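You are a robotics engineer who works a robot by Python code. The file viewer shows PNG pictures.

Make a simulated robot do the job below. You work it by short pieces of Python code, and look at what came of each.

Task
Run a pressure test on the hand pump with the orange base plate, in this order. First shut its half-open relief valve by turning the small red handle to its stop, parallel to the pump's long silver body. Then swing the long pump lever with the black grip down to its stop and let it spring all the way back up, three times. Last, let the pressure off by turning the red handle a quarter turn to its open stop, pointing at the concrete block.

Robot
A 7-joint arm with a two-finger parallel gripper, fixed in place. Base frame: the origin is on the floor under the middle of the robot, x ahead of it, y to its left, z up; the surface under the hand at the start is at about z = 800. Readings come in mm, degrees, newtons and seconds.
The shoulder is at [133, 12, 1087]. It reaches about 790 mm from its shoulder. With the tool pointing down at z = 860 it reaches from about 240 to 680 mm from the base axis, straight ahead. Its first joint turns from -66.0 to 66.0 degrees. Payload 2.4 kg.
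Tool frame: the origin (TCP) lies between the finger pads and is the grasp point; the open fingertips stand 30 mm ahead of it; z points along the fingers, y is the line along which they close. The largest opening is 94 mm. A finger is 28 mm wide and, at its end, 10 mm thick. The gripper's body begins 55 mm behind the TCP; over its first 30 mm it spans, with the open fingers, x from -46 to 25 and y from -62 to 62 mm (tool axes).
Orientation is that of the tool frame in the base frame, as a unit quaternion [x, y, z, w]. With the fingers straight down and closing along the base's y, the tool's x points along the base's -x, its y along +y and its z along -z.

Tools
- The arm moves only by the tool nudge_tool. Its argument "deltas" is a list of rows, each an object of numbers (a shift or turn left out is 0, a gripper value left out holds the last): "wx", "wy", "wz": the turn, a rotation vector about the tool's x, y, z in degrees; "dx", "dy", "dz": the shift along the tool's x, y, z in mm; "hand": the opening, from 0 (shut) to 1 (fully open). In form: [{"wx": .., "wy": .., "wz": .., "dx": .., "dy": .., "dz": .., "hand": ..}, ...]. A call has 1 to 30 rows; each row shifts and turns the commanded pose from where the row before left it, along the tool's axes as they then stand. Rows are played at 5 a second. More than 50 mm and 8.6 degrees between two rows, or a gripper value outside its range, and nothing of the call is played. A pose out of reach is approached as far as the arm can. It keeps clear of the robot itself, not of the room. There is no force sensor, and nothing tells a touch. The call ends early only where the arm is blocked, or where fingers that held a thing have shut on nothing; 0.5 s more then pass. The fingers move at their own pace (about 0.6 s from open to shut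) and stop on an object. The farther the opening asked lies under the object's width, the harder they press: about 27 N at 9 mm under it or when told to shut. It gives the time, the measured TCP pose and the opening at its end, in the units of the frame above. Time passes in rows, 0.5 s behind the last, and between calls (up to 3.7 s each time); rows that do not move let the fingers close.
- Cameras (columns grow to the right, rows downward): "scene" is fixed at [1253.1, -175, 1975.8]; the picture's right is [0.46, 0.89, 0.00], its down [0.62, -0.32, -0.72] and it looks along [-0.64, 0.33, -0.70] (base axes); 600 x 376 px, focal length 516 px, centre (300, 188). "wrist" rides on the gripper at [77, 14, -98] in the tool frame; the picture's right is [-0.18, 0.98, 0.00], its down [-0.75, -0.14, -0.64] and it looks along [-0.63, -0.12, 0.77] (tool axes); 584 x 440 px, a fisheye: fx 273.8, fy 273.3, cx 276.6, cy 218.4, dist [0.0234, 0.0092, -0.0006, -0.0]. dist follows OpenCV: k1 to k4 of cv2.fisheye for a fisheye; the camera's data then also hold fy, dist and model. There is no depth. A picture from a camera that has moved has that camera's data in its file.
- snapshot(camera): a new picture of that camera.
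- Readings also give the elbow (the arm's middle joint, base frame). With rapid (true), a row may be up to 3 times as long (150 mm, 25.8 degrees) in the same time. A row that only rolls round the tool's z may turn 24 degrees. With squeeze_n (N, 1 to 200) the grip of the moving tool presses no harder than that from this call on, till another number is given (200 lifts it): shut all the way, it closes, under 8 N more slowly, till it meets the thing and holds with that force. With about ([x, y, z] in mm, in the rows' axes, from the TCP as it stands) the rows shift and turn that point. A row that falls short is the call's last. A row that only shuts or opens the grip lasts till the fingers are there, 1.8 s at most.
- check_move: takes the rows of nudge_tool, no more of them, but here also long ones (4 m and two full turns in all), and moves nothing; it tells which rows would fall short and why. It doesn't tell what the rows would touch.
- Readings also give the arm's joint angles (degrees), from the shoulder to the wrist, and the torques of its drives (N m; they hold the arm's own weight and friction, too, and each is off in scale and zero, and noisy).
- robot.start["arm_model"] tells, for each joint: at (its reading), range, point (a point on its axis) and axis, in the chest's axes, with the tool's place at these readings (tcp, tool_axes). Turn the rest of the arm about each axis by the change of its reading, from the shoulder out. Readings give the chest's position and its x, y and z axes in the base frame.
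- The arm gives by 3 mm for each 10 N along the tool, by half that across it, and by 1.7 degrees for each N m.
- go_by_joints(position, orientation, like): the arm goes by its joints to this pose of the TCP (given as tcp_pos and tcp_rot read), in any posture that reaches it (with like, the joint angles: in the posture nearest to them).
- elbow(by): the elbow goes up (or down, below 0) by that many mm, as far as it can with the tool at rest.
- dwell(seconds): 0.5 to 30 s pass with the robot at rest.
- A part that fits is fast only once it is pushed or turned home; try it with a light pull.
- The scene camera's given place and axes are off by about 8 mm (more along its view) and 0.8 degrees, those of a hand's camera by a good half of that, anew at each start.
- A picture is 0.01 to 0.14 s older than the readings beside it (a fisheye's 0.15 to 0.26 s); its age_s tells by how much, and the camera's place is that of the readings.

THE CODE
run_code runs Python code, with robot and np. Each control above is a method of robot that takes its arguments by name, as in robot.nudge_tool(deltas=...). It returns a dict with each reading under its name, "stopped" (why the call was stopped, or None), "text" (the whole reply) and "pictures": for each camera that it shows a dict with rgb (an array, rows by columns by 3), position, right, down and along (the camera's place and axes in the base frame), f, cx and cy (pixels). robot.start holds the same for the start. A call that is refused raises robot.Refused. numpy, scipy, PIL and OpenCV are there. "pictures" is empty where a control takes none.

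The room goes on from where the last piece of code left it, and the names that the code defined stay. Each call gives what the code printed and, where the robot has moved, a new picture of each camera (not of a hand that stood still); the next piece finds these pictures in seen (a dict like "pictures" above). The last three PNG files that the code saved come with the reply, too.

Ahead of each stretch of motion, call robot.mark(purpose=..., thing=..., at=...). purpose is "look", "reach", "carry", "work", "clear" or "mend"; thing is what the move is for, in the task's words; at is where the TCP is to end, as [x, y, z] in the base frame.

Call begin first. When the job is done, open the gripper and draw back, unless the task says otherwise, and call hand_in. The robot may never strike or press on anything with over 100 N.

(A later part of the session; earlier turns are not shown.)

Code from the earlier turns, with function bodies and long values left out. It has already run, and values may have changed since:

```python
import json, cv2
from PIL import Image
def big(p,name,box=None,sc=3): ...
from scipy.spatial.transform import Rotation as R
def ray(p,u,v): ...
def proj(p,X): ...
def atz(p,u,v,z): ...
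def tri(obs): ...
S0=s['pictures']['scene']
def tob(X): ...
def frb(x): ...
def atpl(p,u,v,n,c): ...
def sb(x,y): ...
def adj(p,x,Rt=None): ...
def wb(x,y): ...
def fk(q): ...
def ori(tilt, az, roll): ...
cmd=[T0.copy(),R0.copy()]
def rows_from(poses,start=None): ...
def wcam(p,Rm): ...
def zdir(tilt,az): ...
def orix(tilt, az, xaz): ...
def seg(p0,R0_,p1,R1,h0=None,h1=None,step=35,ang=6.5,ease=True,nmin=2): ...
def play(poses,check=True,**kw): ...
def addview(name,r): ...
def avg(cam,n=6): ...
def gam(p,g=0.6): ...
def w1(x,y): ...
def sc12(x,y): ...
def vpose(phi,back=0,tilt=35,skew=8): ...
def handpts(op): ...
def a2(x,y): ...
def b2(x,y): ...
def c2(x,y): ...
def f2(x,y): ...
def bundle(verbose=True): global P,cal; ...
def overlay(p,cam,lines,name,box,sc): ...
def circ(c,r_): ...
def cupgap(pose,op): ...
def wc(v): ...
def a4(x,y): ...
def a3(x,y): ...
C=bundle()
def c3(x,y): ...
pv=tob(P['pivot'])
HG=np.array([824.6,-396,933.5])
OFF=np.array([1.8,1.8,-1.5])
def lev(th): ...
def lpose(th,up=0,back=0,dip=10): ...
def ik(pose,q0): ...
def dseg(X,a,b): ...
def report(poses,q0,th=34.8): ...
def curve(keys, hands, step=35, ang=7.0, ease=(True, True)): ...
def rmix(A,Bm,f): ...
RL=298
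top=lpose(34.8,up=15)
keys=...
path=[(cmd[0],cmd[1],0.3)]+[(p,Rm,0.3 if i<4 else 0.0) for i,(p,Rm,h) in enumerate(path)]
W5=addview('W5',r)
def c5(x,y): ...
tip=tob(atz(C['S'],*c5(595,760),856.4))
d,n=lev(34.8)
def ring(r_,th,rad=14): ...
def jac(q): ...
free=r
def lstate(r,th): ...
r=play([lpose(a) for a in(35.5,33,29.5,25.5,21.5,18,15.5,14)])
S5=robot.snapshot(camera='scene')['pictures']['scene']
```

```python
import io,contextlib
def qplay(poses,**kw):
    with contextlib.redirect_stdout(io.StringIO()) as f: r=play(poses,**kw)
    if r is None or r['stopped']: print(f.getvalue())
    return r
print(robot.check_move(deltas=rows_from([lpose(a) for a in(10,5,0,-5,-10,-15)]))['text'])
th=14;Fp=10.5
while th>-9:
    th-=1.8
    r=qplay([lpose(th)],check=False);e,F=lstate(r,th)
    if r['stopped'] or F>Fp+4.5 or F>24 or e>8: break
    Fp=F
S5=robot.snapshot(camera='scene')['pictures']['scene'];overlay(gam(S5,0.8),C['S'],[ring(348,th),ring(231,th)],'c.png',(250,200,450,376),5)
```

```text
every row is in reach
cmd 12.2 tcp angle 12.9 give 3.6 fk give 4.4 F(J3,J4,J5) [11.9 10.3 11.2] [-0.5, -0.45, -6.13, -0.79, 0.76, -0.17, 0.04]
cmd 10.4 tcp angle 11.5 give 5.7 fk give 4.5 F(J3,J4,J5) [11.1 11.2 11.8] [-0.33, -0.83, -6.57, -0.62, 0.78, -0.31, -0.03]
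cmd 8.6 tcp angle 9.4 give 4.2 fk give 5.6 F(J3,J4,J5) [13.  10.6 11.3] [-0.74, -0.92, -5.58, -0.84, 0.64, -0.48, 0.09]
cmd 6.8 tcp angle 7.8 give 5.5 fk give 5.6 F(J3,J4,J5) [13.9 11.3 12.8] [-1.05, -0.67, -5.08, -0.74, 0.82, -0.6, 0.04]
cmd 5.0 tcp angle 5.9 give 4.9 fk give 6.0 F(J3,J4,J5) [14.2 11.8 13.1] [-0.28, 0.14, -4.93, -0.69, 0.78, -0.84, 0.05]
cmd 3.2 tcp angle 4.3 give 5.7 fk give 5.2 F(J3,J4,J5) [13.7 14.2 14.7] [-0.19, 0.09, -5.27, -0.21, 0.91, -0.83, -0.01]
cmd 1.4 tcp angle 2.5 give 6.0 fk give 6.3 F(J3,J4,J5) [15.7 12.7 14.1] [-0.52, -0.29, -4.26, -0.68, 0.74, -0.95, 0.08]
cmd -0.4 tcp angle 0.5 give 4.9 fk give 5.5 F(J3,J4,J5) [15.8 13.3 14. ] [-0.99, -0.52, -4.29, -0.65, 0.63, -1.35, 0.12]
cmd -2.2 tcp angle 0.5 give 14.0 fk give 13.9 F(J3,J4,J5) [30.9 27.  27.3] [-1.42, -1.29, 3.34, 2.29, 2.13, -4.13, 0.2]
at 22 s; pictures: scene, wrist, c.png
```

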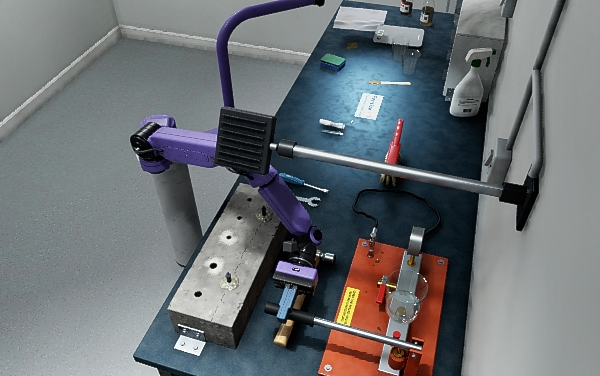

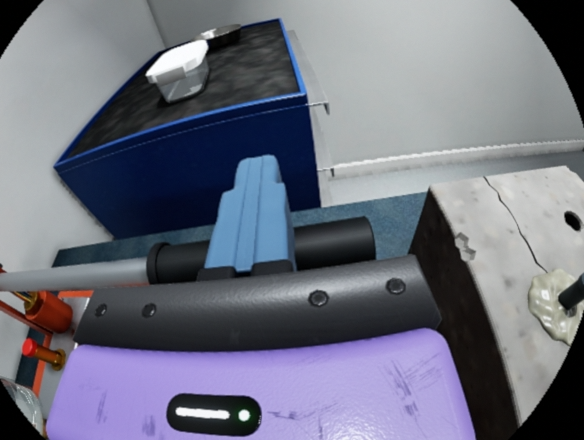

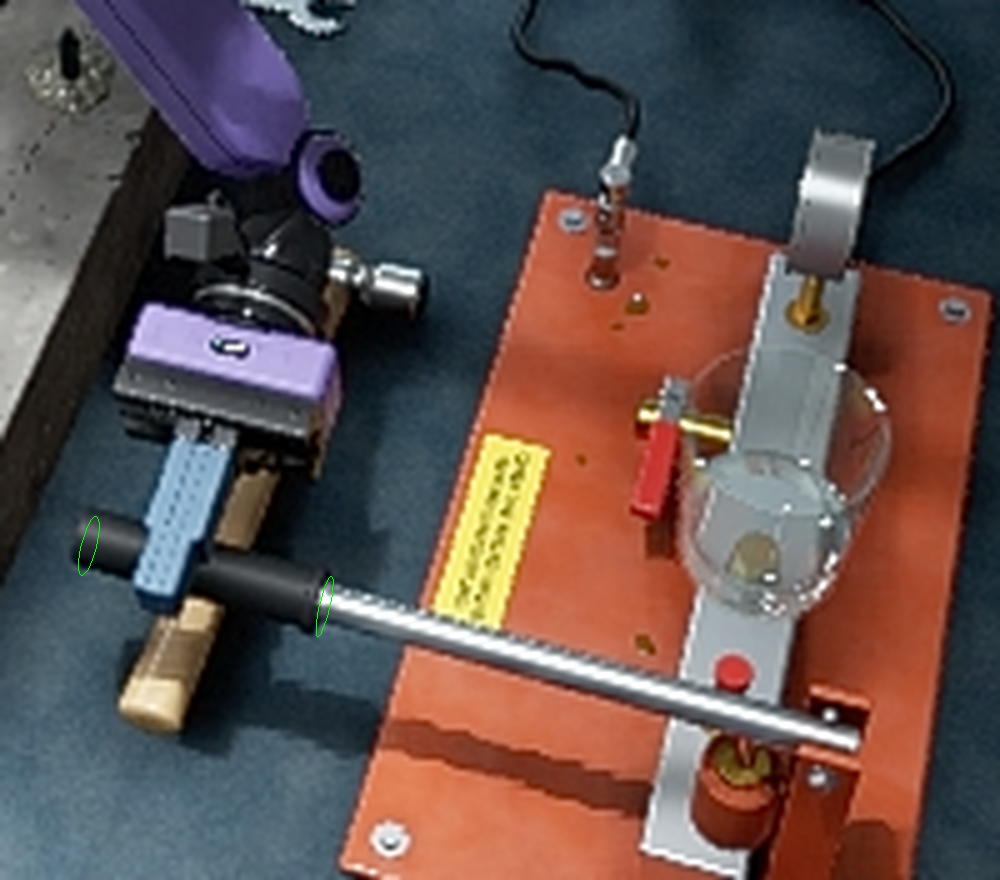

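```python
Sdown1=avg('scene',4)
def upstroke(k):
    robot.mark(purpose='work',thing=f'long pump lever with the black grip: let it spring back up ({k} of 3)',at=top[0].tolist())
    return play([lpose(a) for a in(0.5,5,11,17,23,28.5,33,36)]+[top])
r=upstroke(1);lstate(r,34.8)
Su=avg('scene',4);overlay(gam(Su,0.8),C['S'],[ring(348,34.8),ring(231,34.8)],'c.png',(250,200,450,376),5)
Wu=robot.snapshot(camera='wrist')['pictures']['wrist']
Image.fromarray(np.vstack([gam(W5)['rgb'][200:330,:420],gam(Wu)['rgb'][200:330,:420]]).astype(np.uint8)).resize((1260,780),Image.LANCZOS).save('b.png')
def levang(pic,ref,th0):
    # the lever's angle against a reference picture, by matching the strip about the grip's collar and rod
    def strip(p,th):
        d,n=lev(th);pts=np.array([proj(C['S'],frb(HG+t*d+np.array([0,w,0]))) for t in np.arange(205,258,1.5) for w in np.arange(-9,9.1,1.5)],np.float32)
        im=np.asarray(p['rgb'],np.float32);o=cv2.remap(im,pts[None,:,0]-.5,pts[None,:,1]-.5,cv2.INTER_LINEAR).ravel();return (o-o.mean())/o.std()
    a=strip(ref,th0);ths=th0+np.arange(-6,6.01,0.1);sc=[(a*strip(pic,t)).mean() for t in ths];i=int(np.argmax(sc));return round(ths[i],1),round(float(sc[i]),3)
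print('lever',levang(Su,S0,34.8))
```

```text
clock: 24.1
tcp_pos: [714.9, 139.0, 1138.2]
tcp_rot: [0.749, -0.101, 0.48, 0.445]
opening: 0.0
joint angles: [-3.0, -28.9, 64.4, 43.1, -84.3, 80.4, -108.7]
joint torques: [-0.58, 0.38, -11.99, -4.11, -0.96, 0.43, -0.07]
elbow: [368.0, 152.1, 1223.2]
joints allow a turn about the tool's z of: [300.0, -60.0]
chest position: [0.3, 0.0, 1120.0]
chest axes: [[1.0, 0.0, 0.0], [0.0, 1.0, 0.0], [0.0, 0.0, 1.0]]
stopped None | bench tcp [ 603.8  -407.22 1138.2 ] err [ 2.    1.35 -0.98] rot err [ 0.01 -0.06  0.23] elbow [ 367.77 -152.66 1223.2 ]
cmd 34.8 tcp angle 37.8 give 0.5 fk give 1.5 F(J3,J4,J5) [ 1.  -1.4  0.8] [-0.58, 0.38, -11.99, -4.11, -0.96, 0.43, -0.07]
lever (np.float64(34.7), 0.986)
at 24 s; pictures: scene, wrist, c.png, b.png
```

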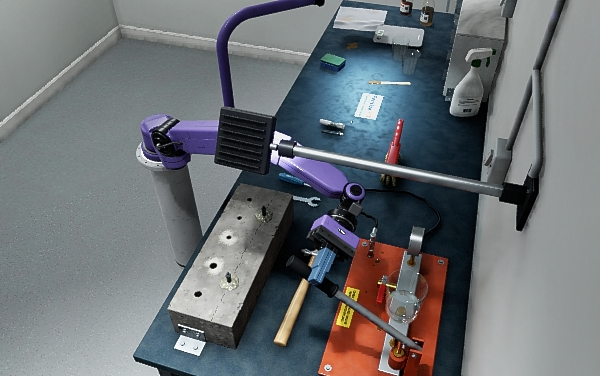

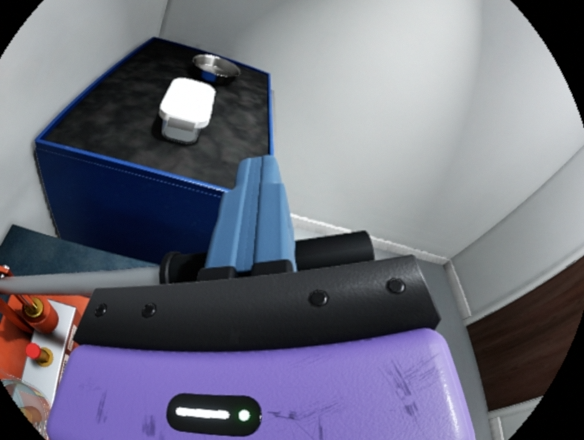

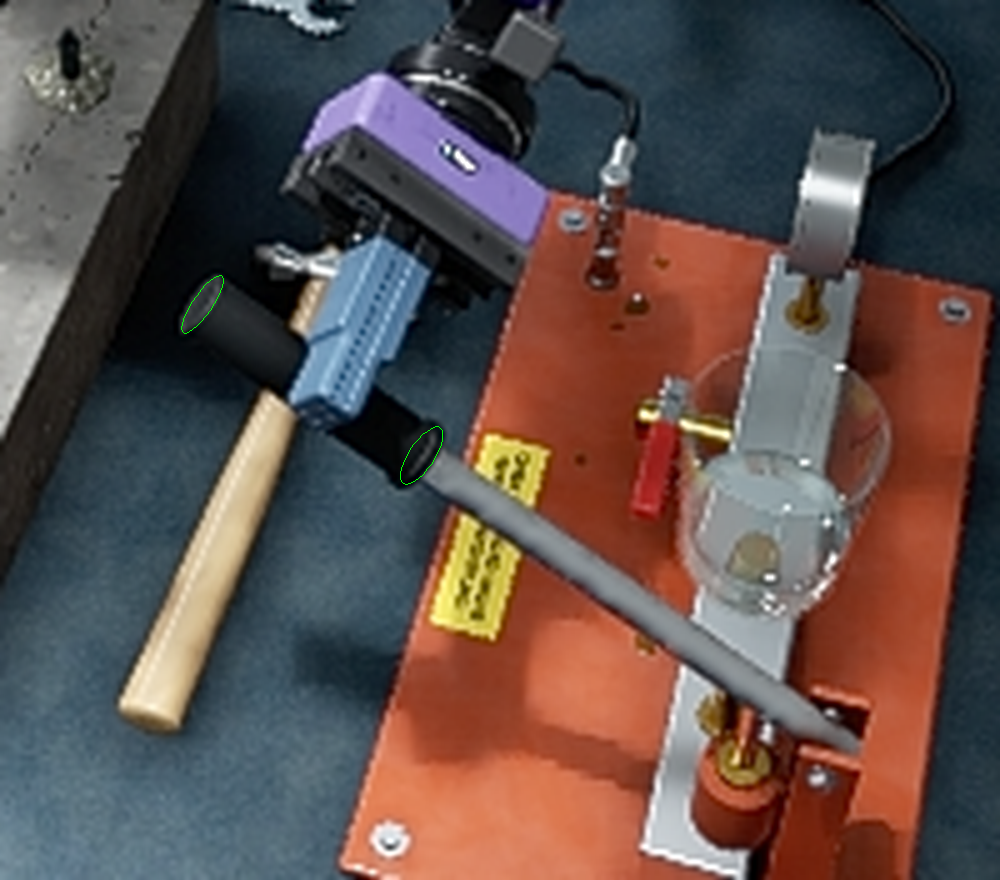

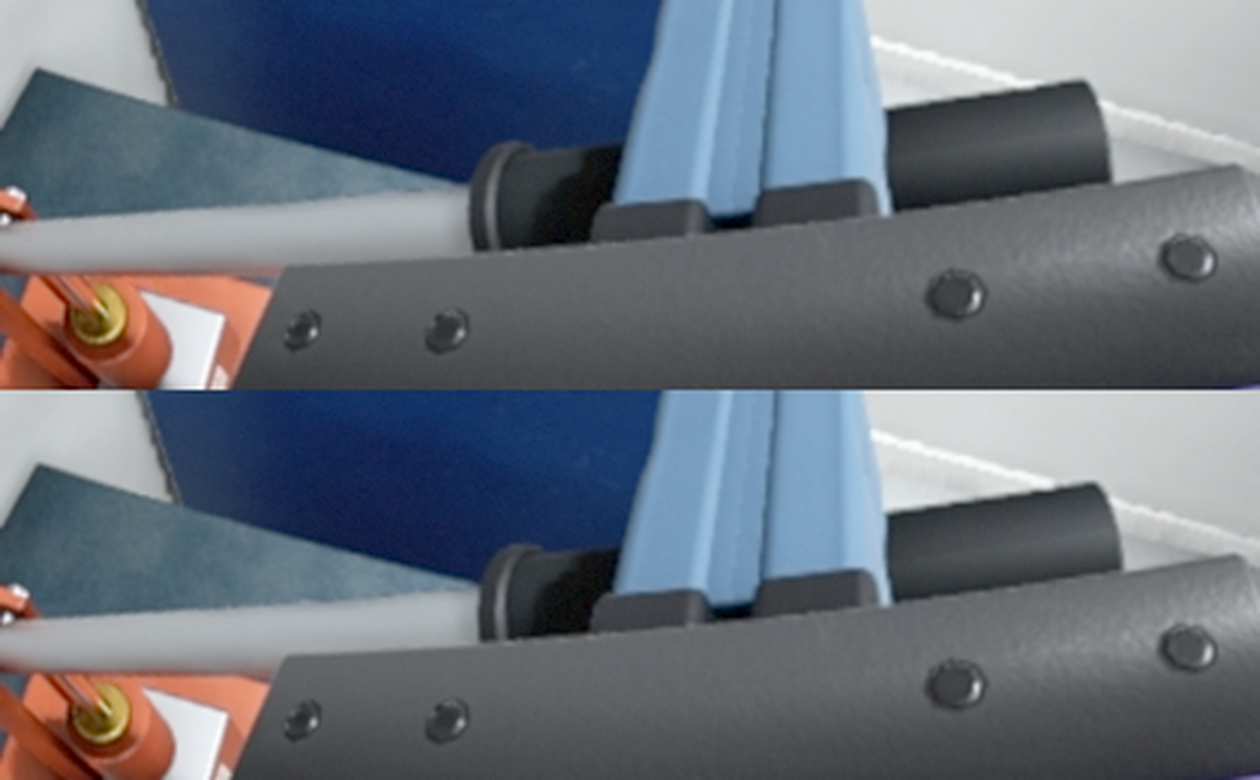

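```python
def downstroke(k,end=-2.3):
    robot.mark(purpose='work',thing=f'long pump lever with the black grip: down to its stop ({k} of 3)',at=lpose(end)[0].tolist())
    return play([lpose(a) for a in(35.5,32.5,28,23,18,13,8.5,4.5,1.5,-0.8,end)])
r=downstroke(2);lstate(r,-2.3)
Sd=avg('scene',4);print('lever vs first stop',levang(Sd,Sdown1,0.0))
overlay(gam(Sd,0.8),C['S'],[ring(348,0),ring(231,0)],'c.png',(250,200,450,376),5)
```

```text
clock: 26.7
tcp_pos: [659.8, 84.7, 961.4]
tcp_rot: [0.699, -0.306, 0.604, 0.229]
opening: 0.0
joint angles: [21.6, -56.0, 72.5, 67.3, -92.4, 75.6, -38.1]
joint torques: [-0.31, 0.59, 4.48, 2.73, 2.6, -3.27, 0.16]
elbow: [360.9, 110.6, 1183.8]
joints allow a turn about the tool's z of: [240.0, -140.0]
chest position: [-0.2, -0.1, 1120.0]
chest axes: [[1.0, 0.0, 0.0005], [0.0, 1.0, 0.0001], [-0.0005, -0.0001, 1.0]]
stopped None | bench tcp [ 526.44 -406.66  961.4 ] err [ 2.47  1.91 11.85] rot err [-0.49 -0.54  0.1 ] elbow [ 333.4  -176.99 1183.8 ]
cmd -2.3 tcp angle 0.3 give 13.3 fk give 13.8 F(J3,J4,J5) [33.1 28.9 31.4] [-0.31, 0.59, 4.48, 2.73, 2.6, -3.27, 0.16]
lever vs first stop (np.float64(-0.0), 1.0)
at 27 s; pictures: scene, wrist, c.png
```

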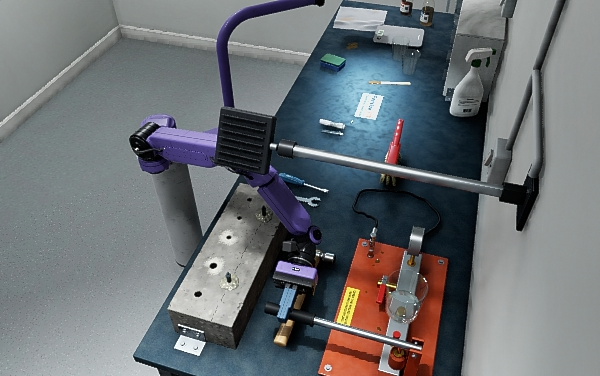

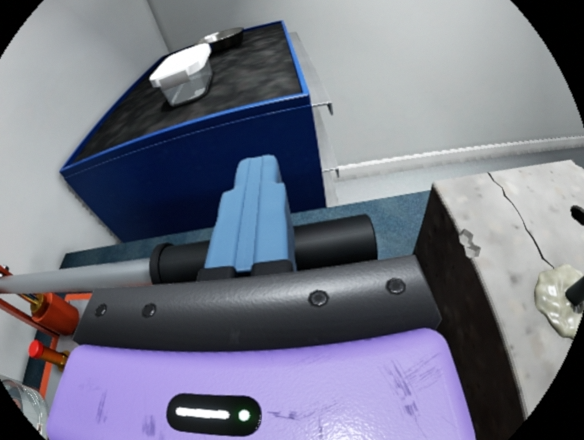

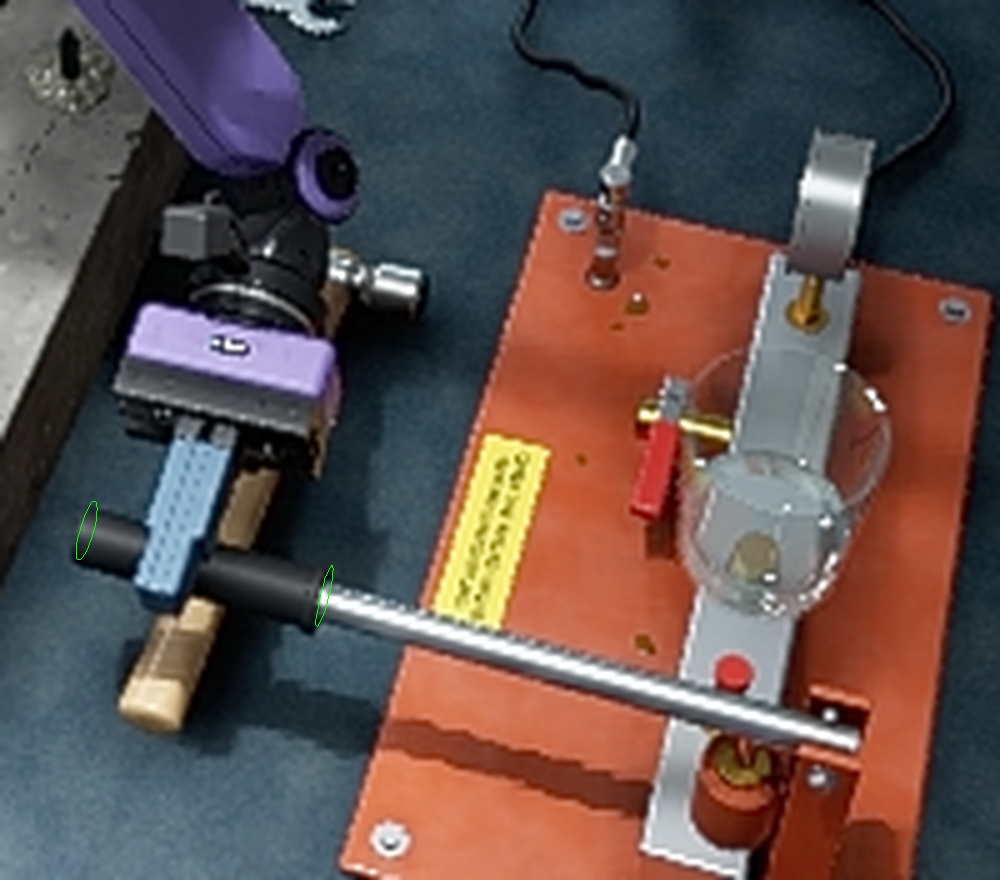

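```python
r=upstroke(2);lstate(r,34.8)
Su=avg('scene',4);la=levang(Su,S0,34.8);print('lever',la)
if abs(la[0]-34.8)<0.5:
    r=downstroke(3);lstate(r,-2.3)
    Sd=avg('scene',4);print('lever vs first stop',levang(Sd,Sdown1,0.0))
    overlay(gam(Sd,0.8),C['S'],[ring(348,0),ring(231,0)],'c.png',(250,200,450,376),5)
```

```text
clock: 29.0
tcp_pos: [713.5, 137.4, 1139.4]
tcp_rot: [0.748, -0.103, 0.479, 0.448]
opening: 0.0
joint angles: [-2.4, -29.6, 64.0, 43.7, -84.4, 80.7, -108.4]
joint torques: [-0.43, -0.61, -11.89, -3.52, -1.12, 0.43, 0.01]
elbow: [367.6, 150.4, 1225.7]
joints allow a turn about the tool's z of: [300.0, -60.0]
chest position: [0.3, 0.0, 1120.0]
chest axes: [[1.0, 0.0, 0.0], [0.0, 1.0, 0.0], [0.0, 0.0, 1.0]]
stopped None | bench tcp [ 601.68 -407.36 1139.4 ] err [-0.12  1.21  0.22] rot err [-0.15  0.05 -0.17] elbow [ 366.28 -153.58 1225.7 ]
cmd 34.8 tcp angle 37.6 give 0.3 fk give 1.4 F(J3,J4,J5) [ 1.2  0.6 -0.1] [-0.43, -0.61, -11.89, -3.52, -1.12, 0.43, 0.01]
lever (np.float64(34.8), 0.986)
clock: 31.5
tcp_pos: [659.7, 82.5, 965.7]
tcp_rot: [0.698, -0.307, 0.603, 0.233]
opening: 0.0
joint angles: [20.1, -54.1, 71.7, 68.4, -92.4, 75.7, -38.0]
joint torques: [-1.27, -0.3, 6.45, 2.71, 2.66, -4.7, 0.22]
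elbow: [361.3, 113.2, 1182.6]
joints allow a turn about the tool's z of: [240.0, -140.0]
chest position: [-0.6, -0.2, 1119.1]
chest axes: [[1.0, 0.0, 0.0007], [0.0, 1.0, 0.0001], [-0.0007, -0.0001, 1.0]]
stopped None | bench tcp [ 524.81 -408.14  965.7 ] err [ 0.84  0.43 16.15] rot err [-0.57 -0.28 -0.32] elbow [ 335.52 -175.43 1182.6 ]
cmd -2.3 tcp angle 1.0 give 17.7 fk give 16.9 F(J3,J4,J5) [37.1 29.  32.1] [-1.27, -0.3, 6.45, 2.71, 2.66, -4.7, 0.22]
lever vs first stop (np.float64(0.8), 0.976)
at 32 s; pictures: scene, wrist, c.png
```

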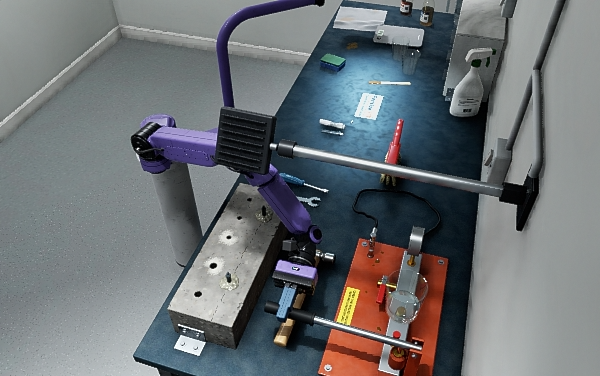

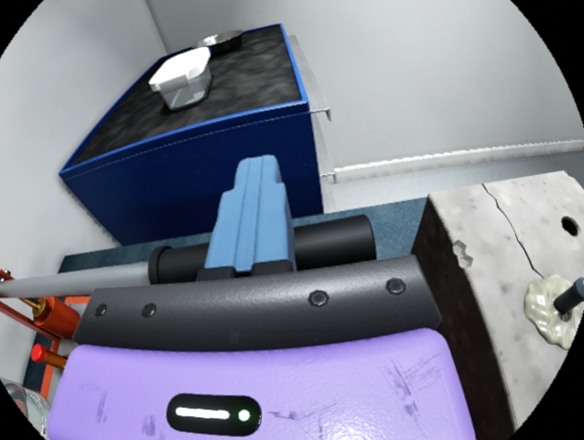

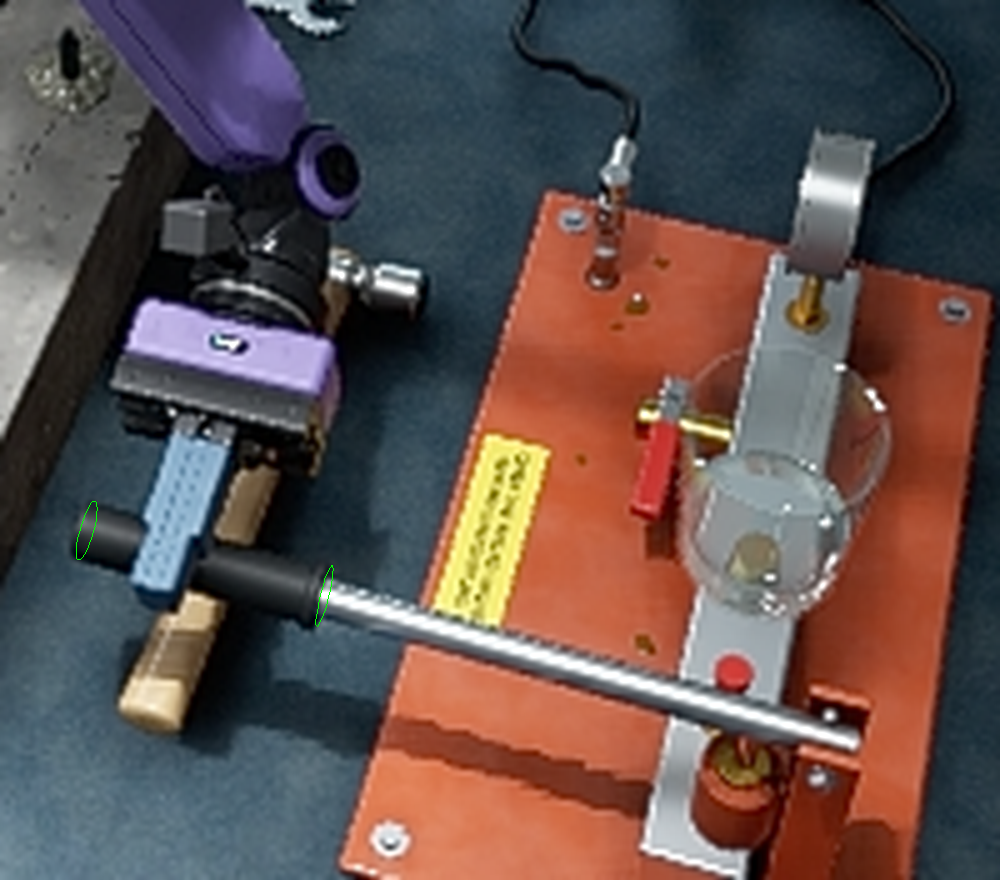

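```python
robot.mark(purpose='work',thing='long pump lever with the black grip: down to its stop (3 of 3)',at=lpose(-3.7)[0].tolist())
r=play([lpose(-3.1),lpose(-3.7)]);lstate(r,-3.7)
Sd=avg('scene',4);print('lever vs first stop',levang(Sd,Sdown1,0.0))
```

```text
clock: 32.4
tcp_pos: [659.7, 83.5, 968.9]
tcp_rot: [0.693, -0.311, 0.608, 0.229]
opening: 0.0
joint angles: [19.9, -54.0, 71.4, 68.5, -92.6, 76.1, -37.1]
joint torques: [-0.78, 0.54, -3.08, -0.37, 0.87, -1.49, 0.06]
elbow: [365.4, 114.9, 1191.5]
joints allow a turn about the tool's z of: [240.0, -140.0]
chest position: [-0.2, -0.1, 1119.1]
chest axes: [[1.0, 0.0, 0.0003], [0.0, 1.0, 0.0], [-0.0003, 0.0, 1.0]]
stopped in row 2: the arm was blocked; the commanded pose is now the measured one
stopped stopped in row 2: the arm was blocked; the commanded pose is now the measured one | bench tcp [ 525.52 -407.43  968.9 ] err [ 1.81  1.14 26.65] rot err [-1.06  0.22 -0.42] elbow [ 339.62 -177.13 1191.5 ]
cmd -3.7 tcp angle 1.7 give 28.1 fk give 27.8 F(J3,J4,J5) [18.5 15.4 17.3] [-0.78, 0.54, -3.08, -0.37, 0.87, -1.49, 0.06]
lever vs first stop (np.float64(1.1), 0.993)
at 32 s; pictures: scene, wrist
```

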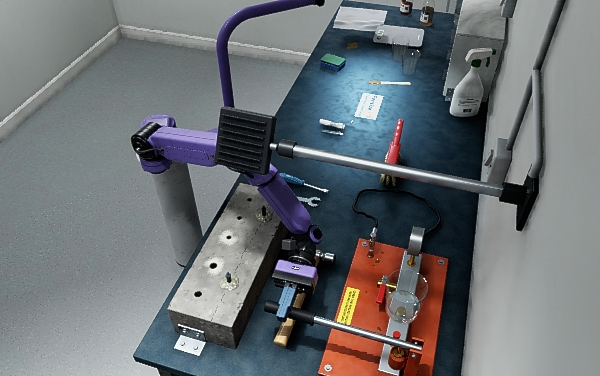

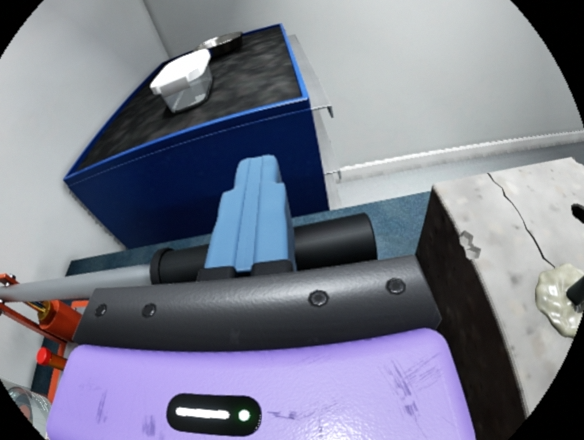

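```python
Rm=R.from_quat(r['tcp_rot']).as_matrix()
cmd[0]=0.5*(np.array(r['tcp_pos'])+fk(r['joint angles'])[0])-frb(OFF+6.8*lev(0)[1]);cmd[1]=Rm
robot.mark(purpose='work',thing='long pump lever with the black grip: down to its stop (3 of 3)',at=lpose(-3.4)[0].tolist())
r=play([lpose(-1.8),lpose(-3.0),lpose(-3.4)],check=False);lstate(r,-3.4)
Sd=avg('scene',4);print('lever vs first stop',levang(Sd,Sdown1,0.0))
```

```text
clock: 33.6
tcp_pos: [659.8, 83.6, 968.7]
tcp_rot: [0.692, -0.311, 0.61, 0.228]
opening: 0.1
joint angles: [19.7, -53.6, 71.4, 68.9, -93.0, 76.0, -36.5]
joint torques: [-0.13, 0.16, -3.04, -0.38, 0.69, -1.57, 0.19]
elbow: [361.2, 116.9, 1187.3]
joints allow a turn about the tool's z of: [240.0, -140.0]
chest position: [-0.2, -0.1, 1119.1]
chest axes: [[1.0, 0.0, 0.0003], [0.0, 1.0, 0.0], [-0.0003, 0.0, 1.0]]
stopped in row 3: the arm was blocked; the commanded pose is now the measured one
stopped stopped in row 3: the arm was blocked; the commanded pose is now the measured one | bench tcp [ 525.66 -407.43  968.7 ] err [ 1.91  1.14 24.89] rot err [-1.26 -0.26 -0.33] elbow [ 338.07 -172.75 1187.3 ]
cmd -3.4 tcp angle 1.6 give 26.3 fk give 25.3 F(J3,J4,J5) [18.6 15.3 15.7] [-0.13, 0.16, -3.04, -0.38, 0.69, -1.57, 0.19]
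lever vs first stop (np.float64(1.1), 0.992)
at 34 s; pictures: scene, wrist
```

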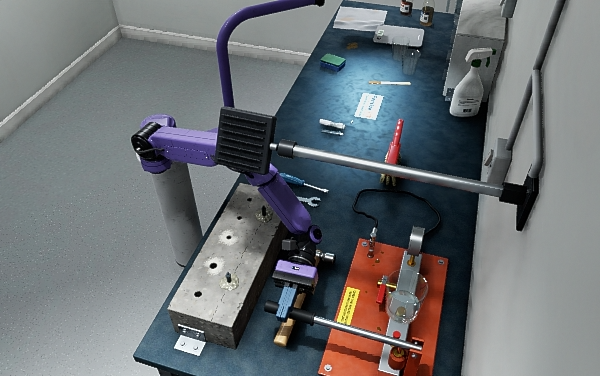

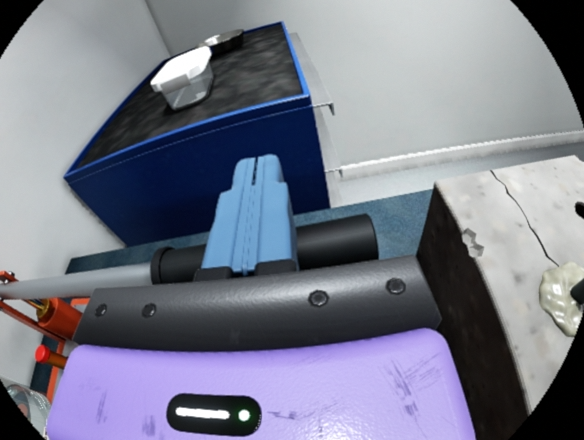

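```python
cmd[0]=0.5*(np.array(r['tcp_pos'])+fk(r['joint angles'])[0])-frb(OFF+6.8*lev(0)[1]);cmd[1]=R.from_quat(r['tcp_rot']).as_matrix()
r=upstroke(3);lstate(r,34.8)
Su=avg('scene',4);print('lever',levang(Su,S0,34.8))
Wu3=robot.snapshot(camera='wrist')['pictures']['wrist']
print(tob(Wu3['position']-W5['position']),tob(Wu3['position']-Wu['position']))
Image.fromarray(np.vstack([gam(Wu)['rgb'][130:330,:420],gam(Wu3)['rgb'][130:330,:420]]).astype(np.uint8)).resize((1260,1200),Image.LANCZOS).save('b.png')
```

```text
clock: 35.9
tcp_pos: [715.1, 139.3, 1136.2]
tcp_rot: [0.751, -0.099, 0.477, 0.445]
opening: 0.0
joint angles: [-3.7, -28.0, 64.1, 44.0, -84.2, 80.1, -108.5]
joint torques: [-0.33, 0.34, -11.89, -4.09, -1.13, 0.28, -0.07]
elbow: [366.4, 151.5, 1225.7]
joints allow a turn about the tool's z of: [300.0, -60.0]
chest position: [0.3, 0.8, 1119.9]
chest axes: [[1.0, 0.0, 0.0], [0.0, 1.0, 0.0], [0.0, 0.0, 1.0]]
stopped None | bench tcp [ 604.15 -407.15 1136.2 ] err [ 2.35  1.42 -2.98] rot err [0.36 0.25 0.27] elbow [ 366.21 -151.96 1225.7 ]
cmd 34.8 tcp angle 37.5 give -0.9 fk give -0.7 F(J3,J4,J5) [ 1.2 -1.4 -0.2] [-0.33, 0.34, -11.89, -4.09, -1.13, 0.28, -0.07]
lever (np.float64(34.7), 0.988)
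[ 3.04 -0.92 -0.1 ] [ 0.57 -0.42 -0.8 ]
at 36 s; pictures: scene, wrist, b.png
```

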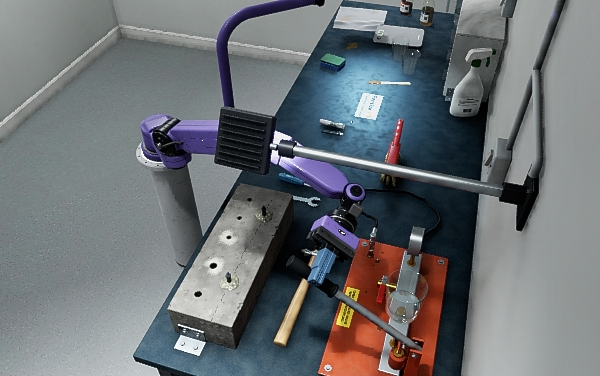

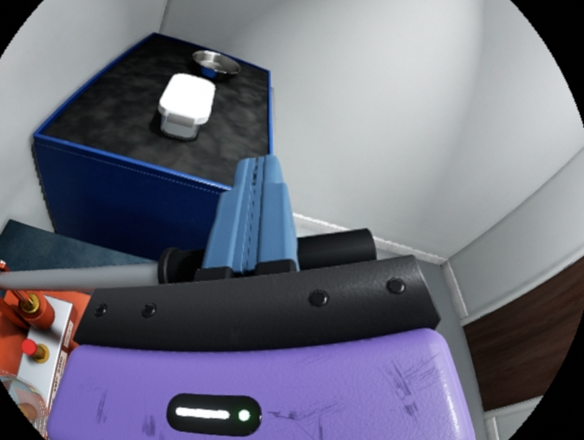

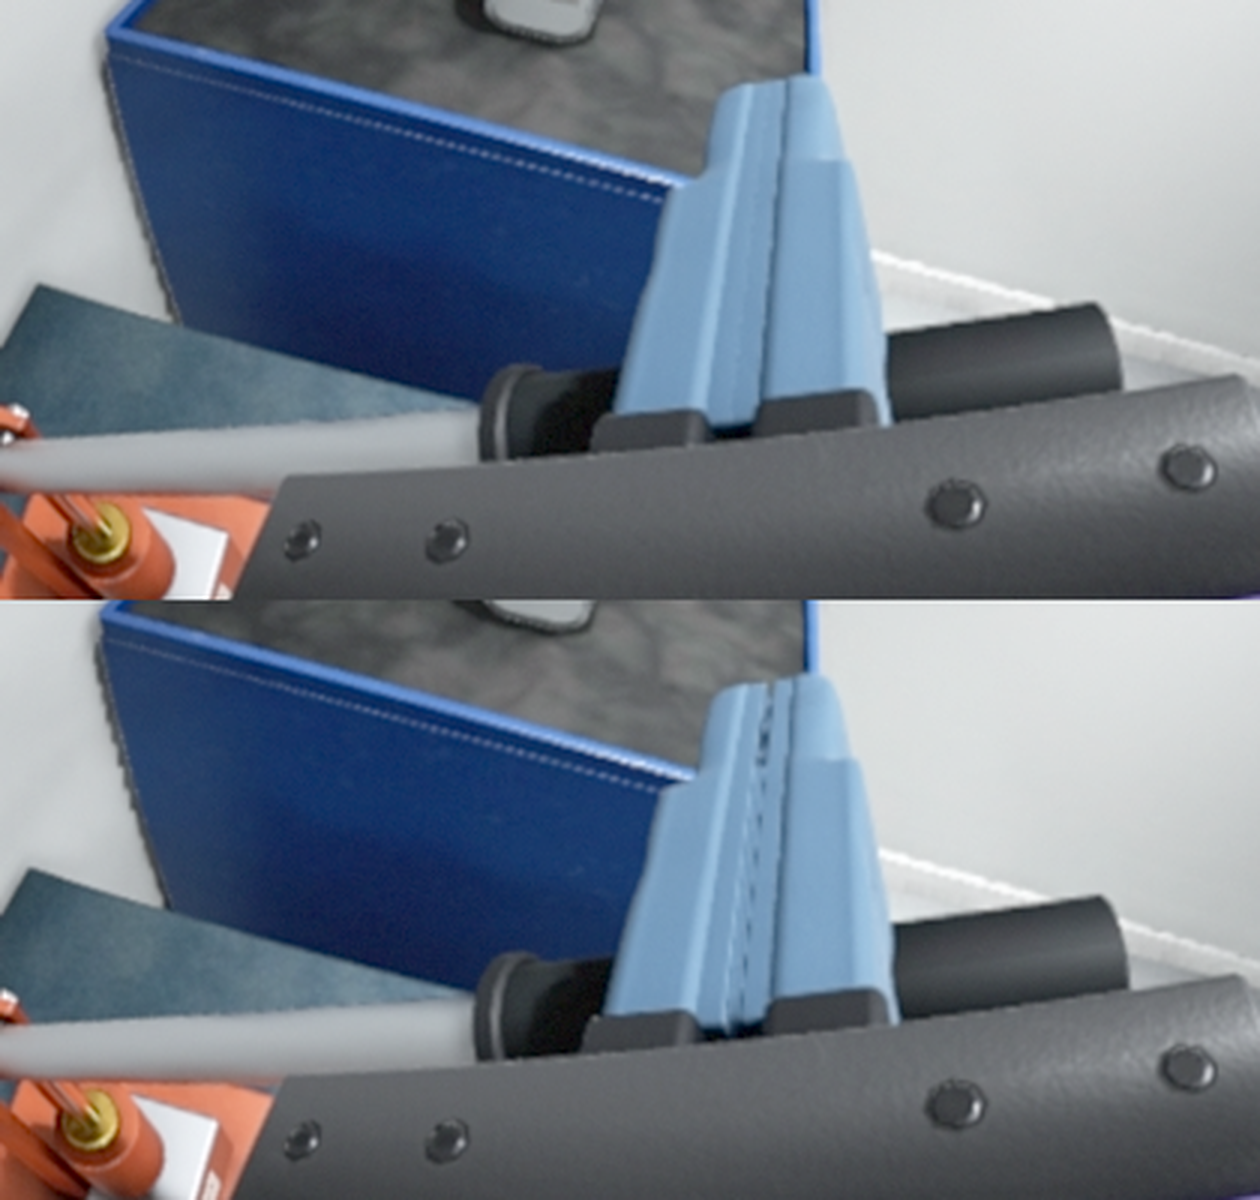

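```python
cmd[0]=cmd[0]+frb([0.8,0,-1.3]);cmd[1]=R.from_rotvec(frb([0.3,0.25,0.2]),degrees=True).as_matrix()@cmd[1]
piv=np.array([722.2,-181.3,856.])
keys2=[tuple(cmd),keys[3],keys[2],vpose(270,60),vpose(270,28)]
path=curve(keys2,[0,0,0.32,0.32,0.32],ang=7.6)
path=[(p,Rm,0.0 if i<5 else 0.32) for i,(p,Rm,h) in enumerate(path)]
report(path,r['joint angles']);print(cupgap(vpose(270),30))
```

```text
[ 604. -393. 1138.] [  -4.  -30.   62.   47.  -83.   81. -107.] lamp 46 lever 13 cup 150.9 post 272
[ 607. -363. 1138.] [  -4.  -33.   61.   48.  -81.   83. -106.] lamp 49 lever 10 cup 148.9 post 255
[ 610. -328. 1138.] [  -4.  -36.   59.   49.  -77.   85. -105.] lamp 49 lever 34 cup 148.2 post 242
[ 615. -305. 1130.] [  -4.  -37.   58.   48.  -70.   85. -103.] lamp 52 lever 55 cup 148.9 post 237
[ 618. -291. 1115.] [  -4.  -38.   57.   50.  -63.   82. -101.] lamp 63 lever 62 cup 145.5 post 230
[ 620. -281. 1096.] [ -4. -38.  55.  52. -58.  77. -98.] lamp 67 lever 64 cup 121.6 post 218
[ 623. -273. 1077.] [ -3. -38.  54.  55. -52.  72. -95.] lamp 76 lever 73 cup 105.6 post 204
[ 626. -266. 1058.] [ -3. -37.  53.  58. -47.  66. -93.] lamp 90 lever 84 cup 92.0 post 191
[ 629. -260. 1038.] [ -3. -37.  52.  62. -42.  59. -92.] lamp 99 lever 96 cup 80.4 post 180
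[ 633. -255. 1021.] [ -2. -36.  51.  64. -36.  53. -92.] lamp 92 lever 76 cup 69.4 post 170
[ 637. -251. 1007.] [ -2. -34.  51.  67. -29.  46. -93.] lamp 85 lever 61 cup 61.7 post 165
[ 641. -247.  995.] [ -1. -33.  51.  69. -22.  39. -97.] lamp 79 lever 52 cup 56.5 post 161
[ 646. -245.  984.] [  -1.  -31.   51.   71.  -11.   33. -103.] lamp 73 lever 51 cup 52.3 post 158
[ 652. -242.  971.] [  -0.  -29.   52.   72.    2.   28. -112.] lamp 69 lever 46 cup 47.5 post 151
[ 659. -239.  955.] [   0.  -28.   55.   72.   20.   25. -126.] lamp 69 lever 40 cup 41.4 post 141
[ 673. -235.  929.] [   0.  -27.   60.   69.   38.   23. -141.] lamp 78 lever 46 cup 31.4 post 129
[ 689. -232.  904.] [  -0.  -27.   66.   62.   38.   24. -140.] lamp 98 lever 56 cup 21.1 post 113
[ 698. -231.  891.] [  -1.  -27.   70.   58.   36.   24. -138.] lamp 110 lever 61 cup 15.0 post 107
(np.float64(11.4), np.float64(12.6))
at 36 s; pictures: none, as the robot has not moved
```

```python
robot.mark(purpose='reach',thing='small red handle of the relief valve',at=vpose(270)[0].tolist())
r=play(path)
W6=addview('W6',r)
hb=[[pv+[0,0,2],pv+[0,-77,2]],[pv+[7.5,-21,7],pv+[7.5,-77,7],pv+[-7.5,-77,7],pv+[-7.5,-21,7]]]
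overlay(gam(W6,0.8),wc('W6'),hb,'a.png',(0,0,584,440),2.5)
```

```text
clock: 40.0
tcp_pos: [657.5, 333.3, 891.5]
tcp_rot: [0.885, -0.354, 0.079, -0.291]
opening: 29.8
joint angles: [13.1, -43.8, 75.3, 45.2, 26.5, 29.2, -125.4]
joint torques: [-0.28, -0.79, -13.06, -3.8, 0.26, -0.47, -0.11]
elbow: [378.7, 117.4, 1171.4]
joints allow a turn about the tool's z of: [320.0, -60.0]
chest position: [0.3, 0.8, 1119.9]
chest axes: [[1.0, 0.0, 0.0], [0.0, 1.0, 0.0], [0.0, 0.0, 1.0]]
stopped None | bench tcp [ 700.6  -229.24  891.5 ] err [2.83 1.49 0.28] rot err [ 0.04 -0.1  -0.03] elbow [ 350.8  -184.77 1171.4 ]
at 40 s; pictures: scene, wrist, a.png
```

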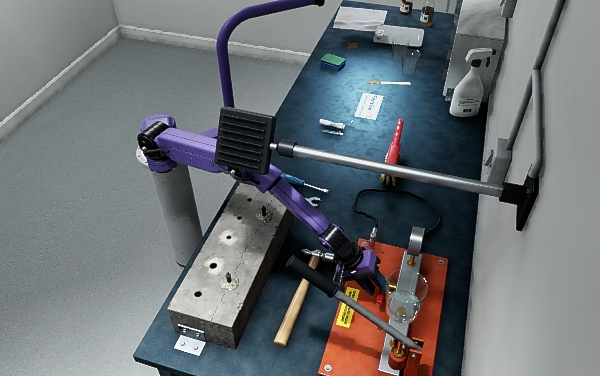

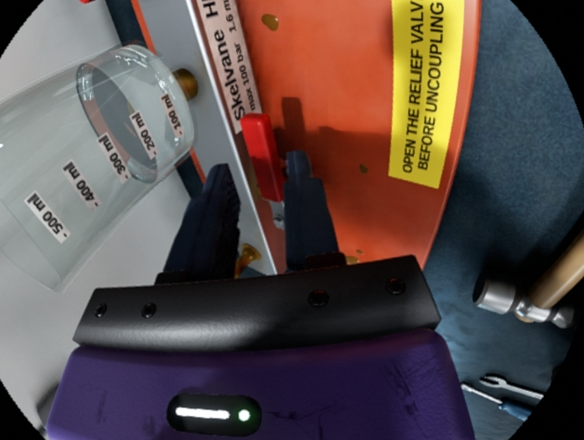

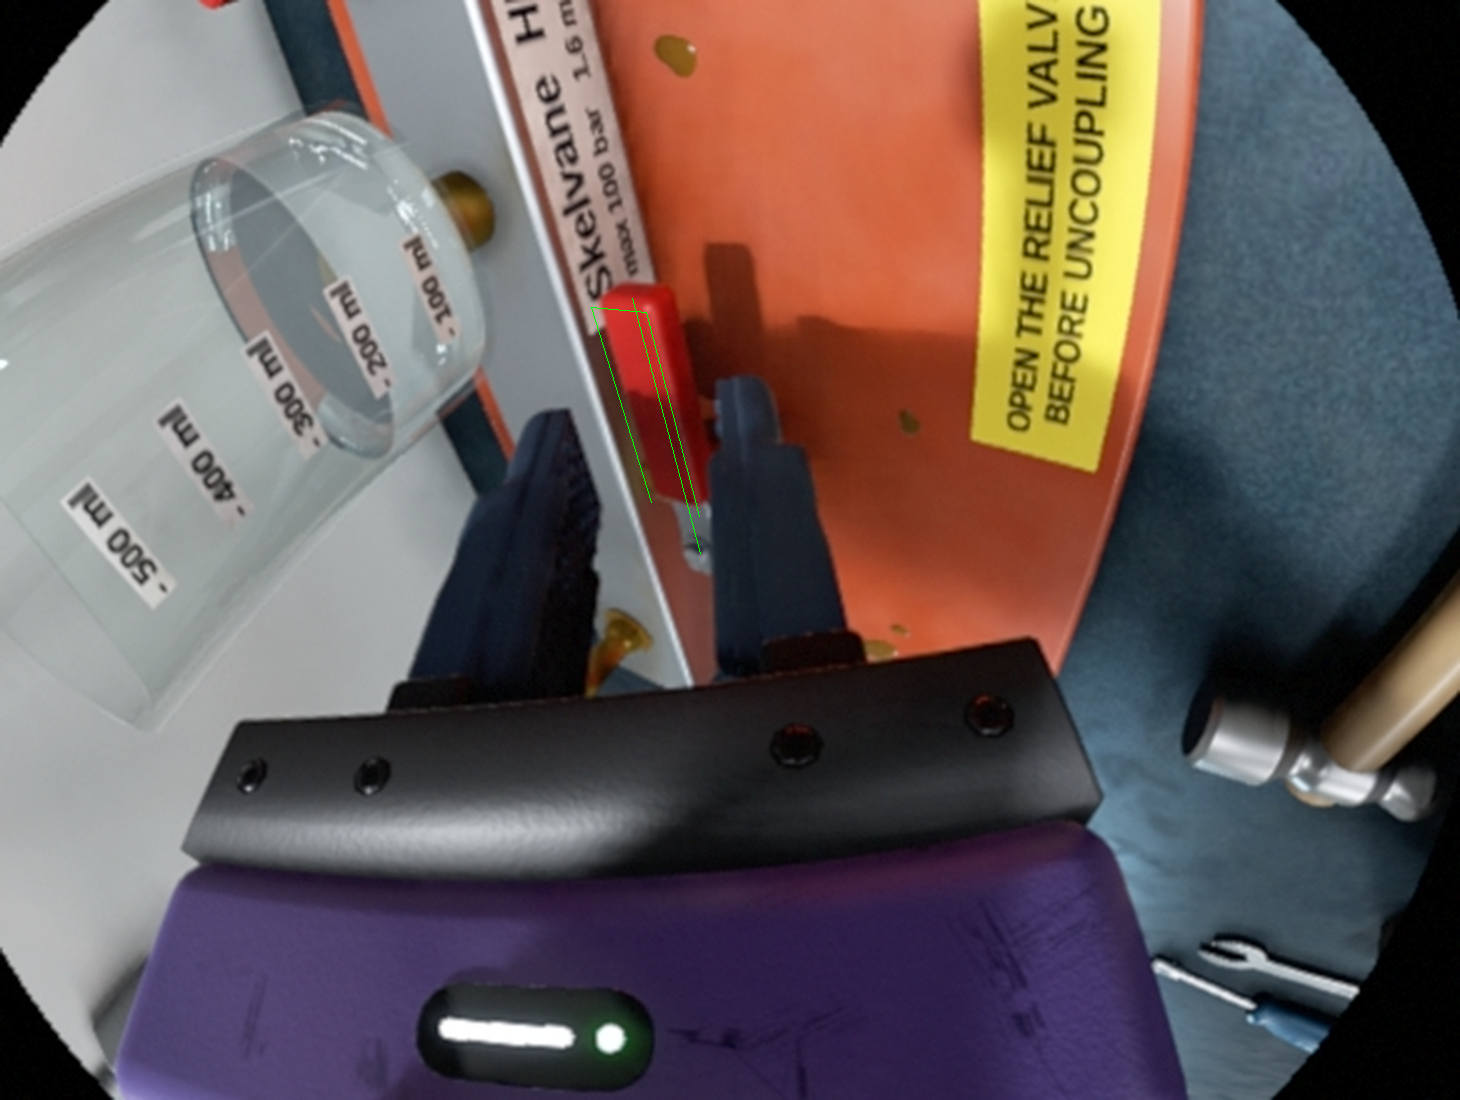

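```python
piv=np.array([721.7,-181.3,855.5])
def opose(phi,back=0):
    f=(270-phi)/90;tilt=35-8*f*f;az=8-33*f
    return vpose(phi,back,tilt,az-phi-90)
g=opose(270)
angs=[268,263.5,257.5,251,244.5,238,231.5,225,218.5,212,205.5,199,193,187.5,183,179.5,177,176]
turn=[opose(a) for a in angs]
report([(p,Rm,0.2) for p,Rm in [g]+turn],r['joint angles'])
print(robot.check_move(deltas=rows_from([g]+turn))['text'])
print(max(np.linalg.norm([x['wx'],x['wy'],x['wz']]) for x in rows_from([g]+turn)))
```

```text
[ 713. -228.  868.] [  11.  -42.   82.   35.   24.   31. -123.] lamp 147 lever 70 cup 13.1 post 101
[ 712. -228.  868.] [  12.  -43.   82.   37.   24.   30. -121.] lamp 146 lever 73 cup 15.0 post 100
[ 708. -228.  868.] [  12.  -44.   80.   40.   24.   28. -117.] lamp 143 lever 81 cup 19.8 post 97
[ 703. -227.  868.] [  13.  -45.   78.   44.   22.   25. -111.] lamp 139 lever 92 cup 24.8 post 94
[ 698. -225.  868.] [  13.  -45.   77.   48.   20.   23. -103.] lamp 135 lever 105 cup 30.0 post 90
[ 693. -223.  868.] [ 13. -46.  75.  51.  17.  21. -94.] lamp 132 lever 118 cup 35.5 post 85
[ 689. -220.  868.] [ 13. -47.  74.  54.  12.  19. -84.] lamp 131 lever 131 cup 41.3 post 81
[ 685. -216.  868.] [ 13. -48.  73.  56.   7.  18. -72.] lamp 130 lever 136 cup 45.8 post 78
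[ 681. -213.  868.] [ 13. -48.  72.  58.   1.  17. -60.] lamp 130 lever 142 cup 49.6 post 74
[ 678. -208.  868.] [ 12. -49.  71.  59.  -4.  17. -48.] lamp 131 lever 148 cup 53.1 post 68
[ 675. -204.  868.] [ 12. -50.  71.  60. -10.  18. -36.] lamp 133 lever 155 cup 56.7 post 60
[ 673. -199.  868.] [ 12. -51.  70.  60. -14.  20. -24.] lamp 136 lever 162 cup 60.5 post 52
[ 671. -194.  868.] [ 12. -51.  70.  60. -17.  21. -14.] lamp 139 lever 170 cup 64.5 post 45
[ 670. -189.  869.] [ 12. -52.  71.  59. -19.  23.  -6.] lamp 143 lever 177 cup 68.2 post 39
[ 670. -185.  869.] [ 12. -53.  71.  58. -20.  26.   2.] lamp 147 lever 180 cup 71.7 post 35
[ 669. -181.  869.] [ 11. -53.  71.  57. -21.  27.   7.] lamp 150 lever 182 cup 74.5 post 32
[ 670. -178.  869.] [ 11. -53.  72.  56. -21.  29.  11.] lamp 153 lever 184 cup 76.7 post 31
[ 670. -176.  869.] [ 11. -53.  72.  55. -21.  30.  14.] lamp 155 lever 185 cup 78.2 post 31
[ 670. -175.  869.] [ 11. -54.  72.  55. -20.  31.  15.] lamp 156 lever 186 cup 78.9 post 30
every row is in reach
6.675557347254803
at 40 s; pictures: scene, wrist
```

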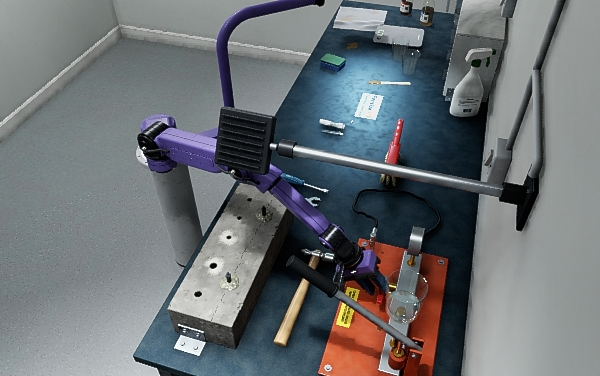

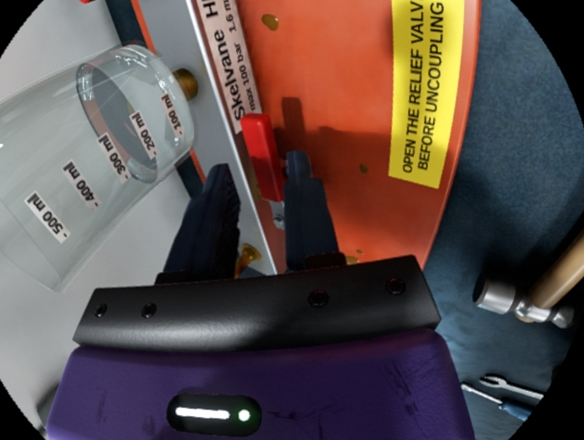

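```python
robot.mark(purpose='reach',thing='small red handle of the relief valve',at=g[0].tolist())
r=play(seg(cmd[0],cmd[1],*g,step=18)+[(g[0],g[1],0.0)])
if 15<r['opening']<21 and not r['stopped']:
    robot.mark(purpose='work',thing='small red handle: a quarter turn to its open stop',at=turn[-1][0].tolist())
    r=play(turn)
W7=addview('W7',r)
hb=[[pv+[0,0,2],pv+[-77,0,2]],[pv+[-21,7.5,6],pv+[-77,7.5,6],pv+[-77,-7.5,6],pv+[-21,-7.5,6]]]
overlay(gam(W7,0.8),wc('W7'),hb,'a.png',(0,0,584,440),2.5)
S7=avg('scene',3);overlay(gam(S7,0.8),C['S'],hb[:1],'c.png',(310,200,440,340),7)
```

```text
clock: 41.4
tcp_pos: [666.7, 345.5, 866.4]
tcp_rot: [0.886, -0.354, 0.078, -0.288]
opening: 17.8
joint angles: [7.3, -37.5, 81.4, 37.9, 25.7, 30.5, -124.9]
joint torques: [-0.54, -0.49, -14.24, -4.79, 0.34, -0.79, -0.11]
elbow: [381.7, 129.4, 1135.5]
joints allow a turn about the tool's z of: [320.0, -60.0]
chest position: [0.3, 0.8, 1119.9]
chest axes: [[1.0, 0.0, 0.0], [0.0, 1.0, 0.0], [0.0, 0.0, 1.0]]
stopped None | bench tcp [ 715.73 -227.12  866.4 ] err [ 2.55  1.37 -1.39] rot err [-0.    0.27  0.02] elbow [ 361.4 -178.4 1135.5]
clock: 45.2
tcp_pos: [600.1, 349.6, 870.0]
tcp_rot: [-0.372, 0.901, -0.012, 0.223]
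opening: 17.7
joint angles: [-39.3, 9.7, 63.8, 72.6, -14.1, 18.6, -2.9]
joint torques: [-3.83, -3.2, -11.04, -3.12, 1.29, -0.46, 1.19]
elbow: [341.9, 218.1, 1224.8]
joints allow a turn about the tool's z of: [180.0, -180.0]
chest position: [0.4, 0.7, 1119.9]
chest axes: [[1.0, 0.0, -0.0001], [0.0, 1.0, 0.0001], [0.0001, -0.0001, 1.0]]
stopped None | bench tcp [ 671.54 -177.13  870.  ] err [ 1.67 -2.    1.05] rot err [-0.09  0.56  1.5 ] elbow [ 395.98  -87.54 1224.8 ]
at 45 s; pictures: scene, wrist, a.png, c.png
```

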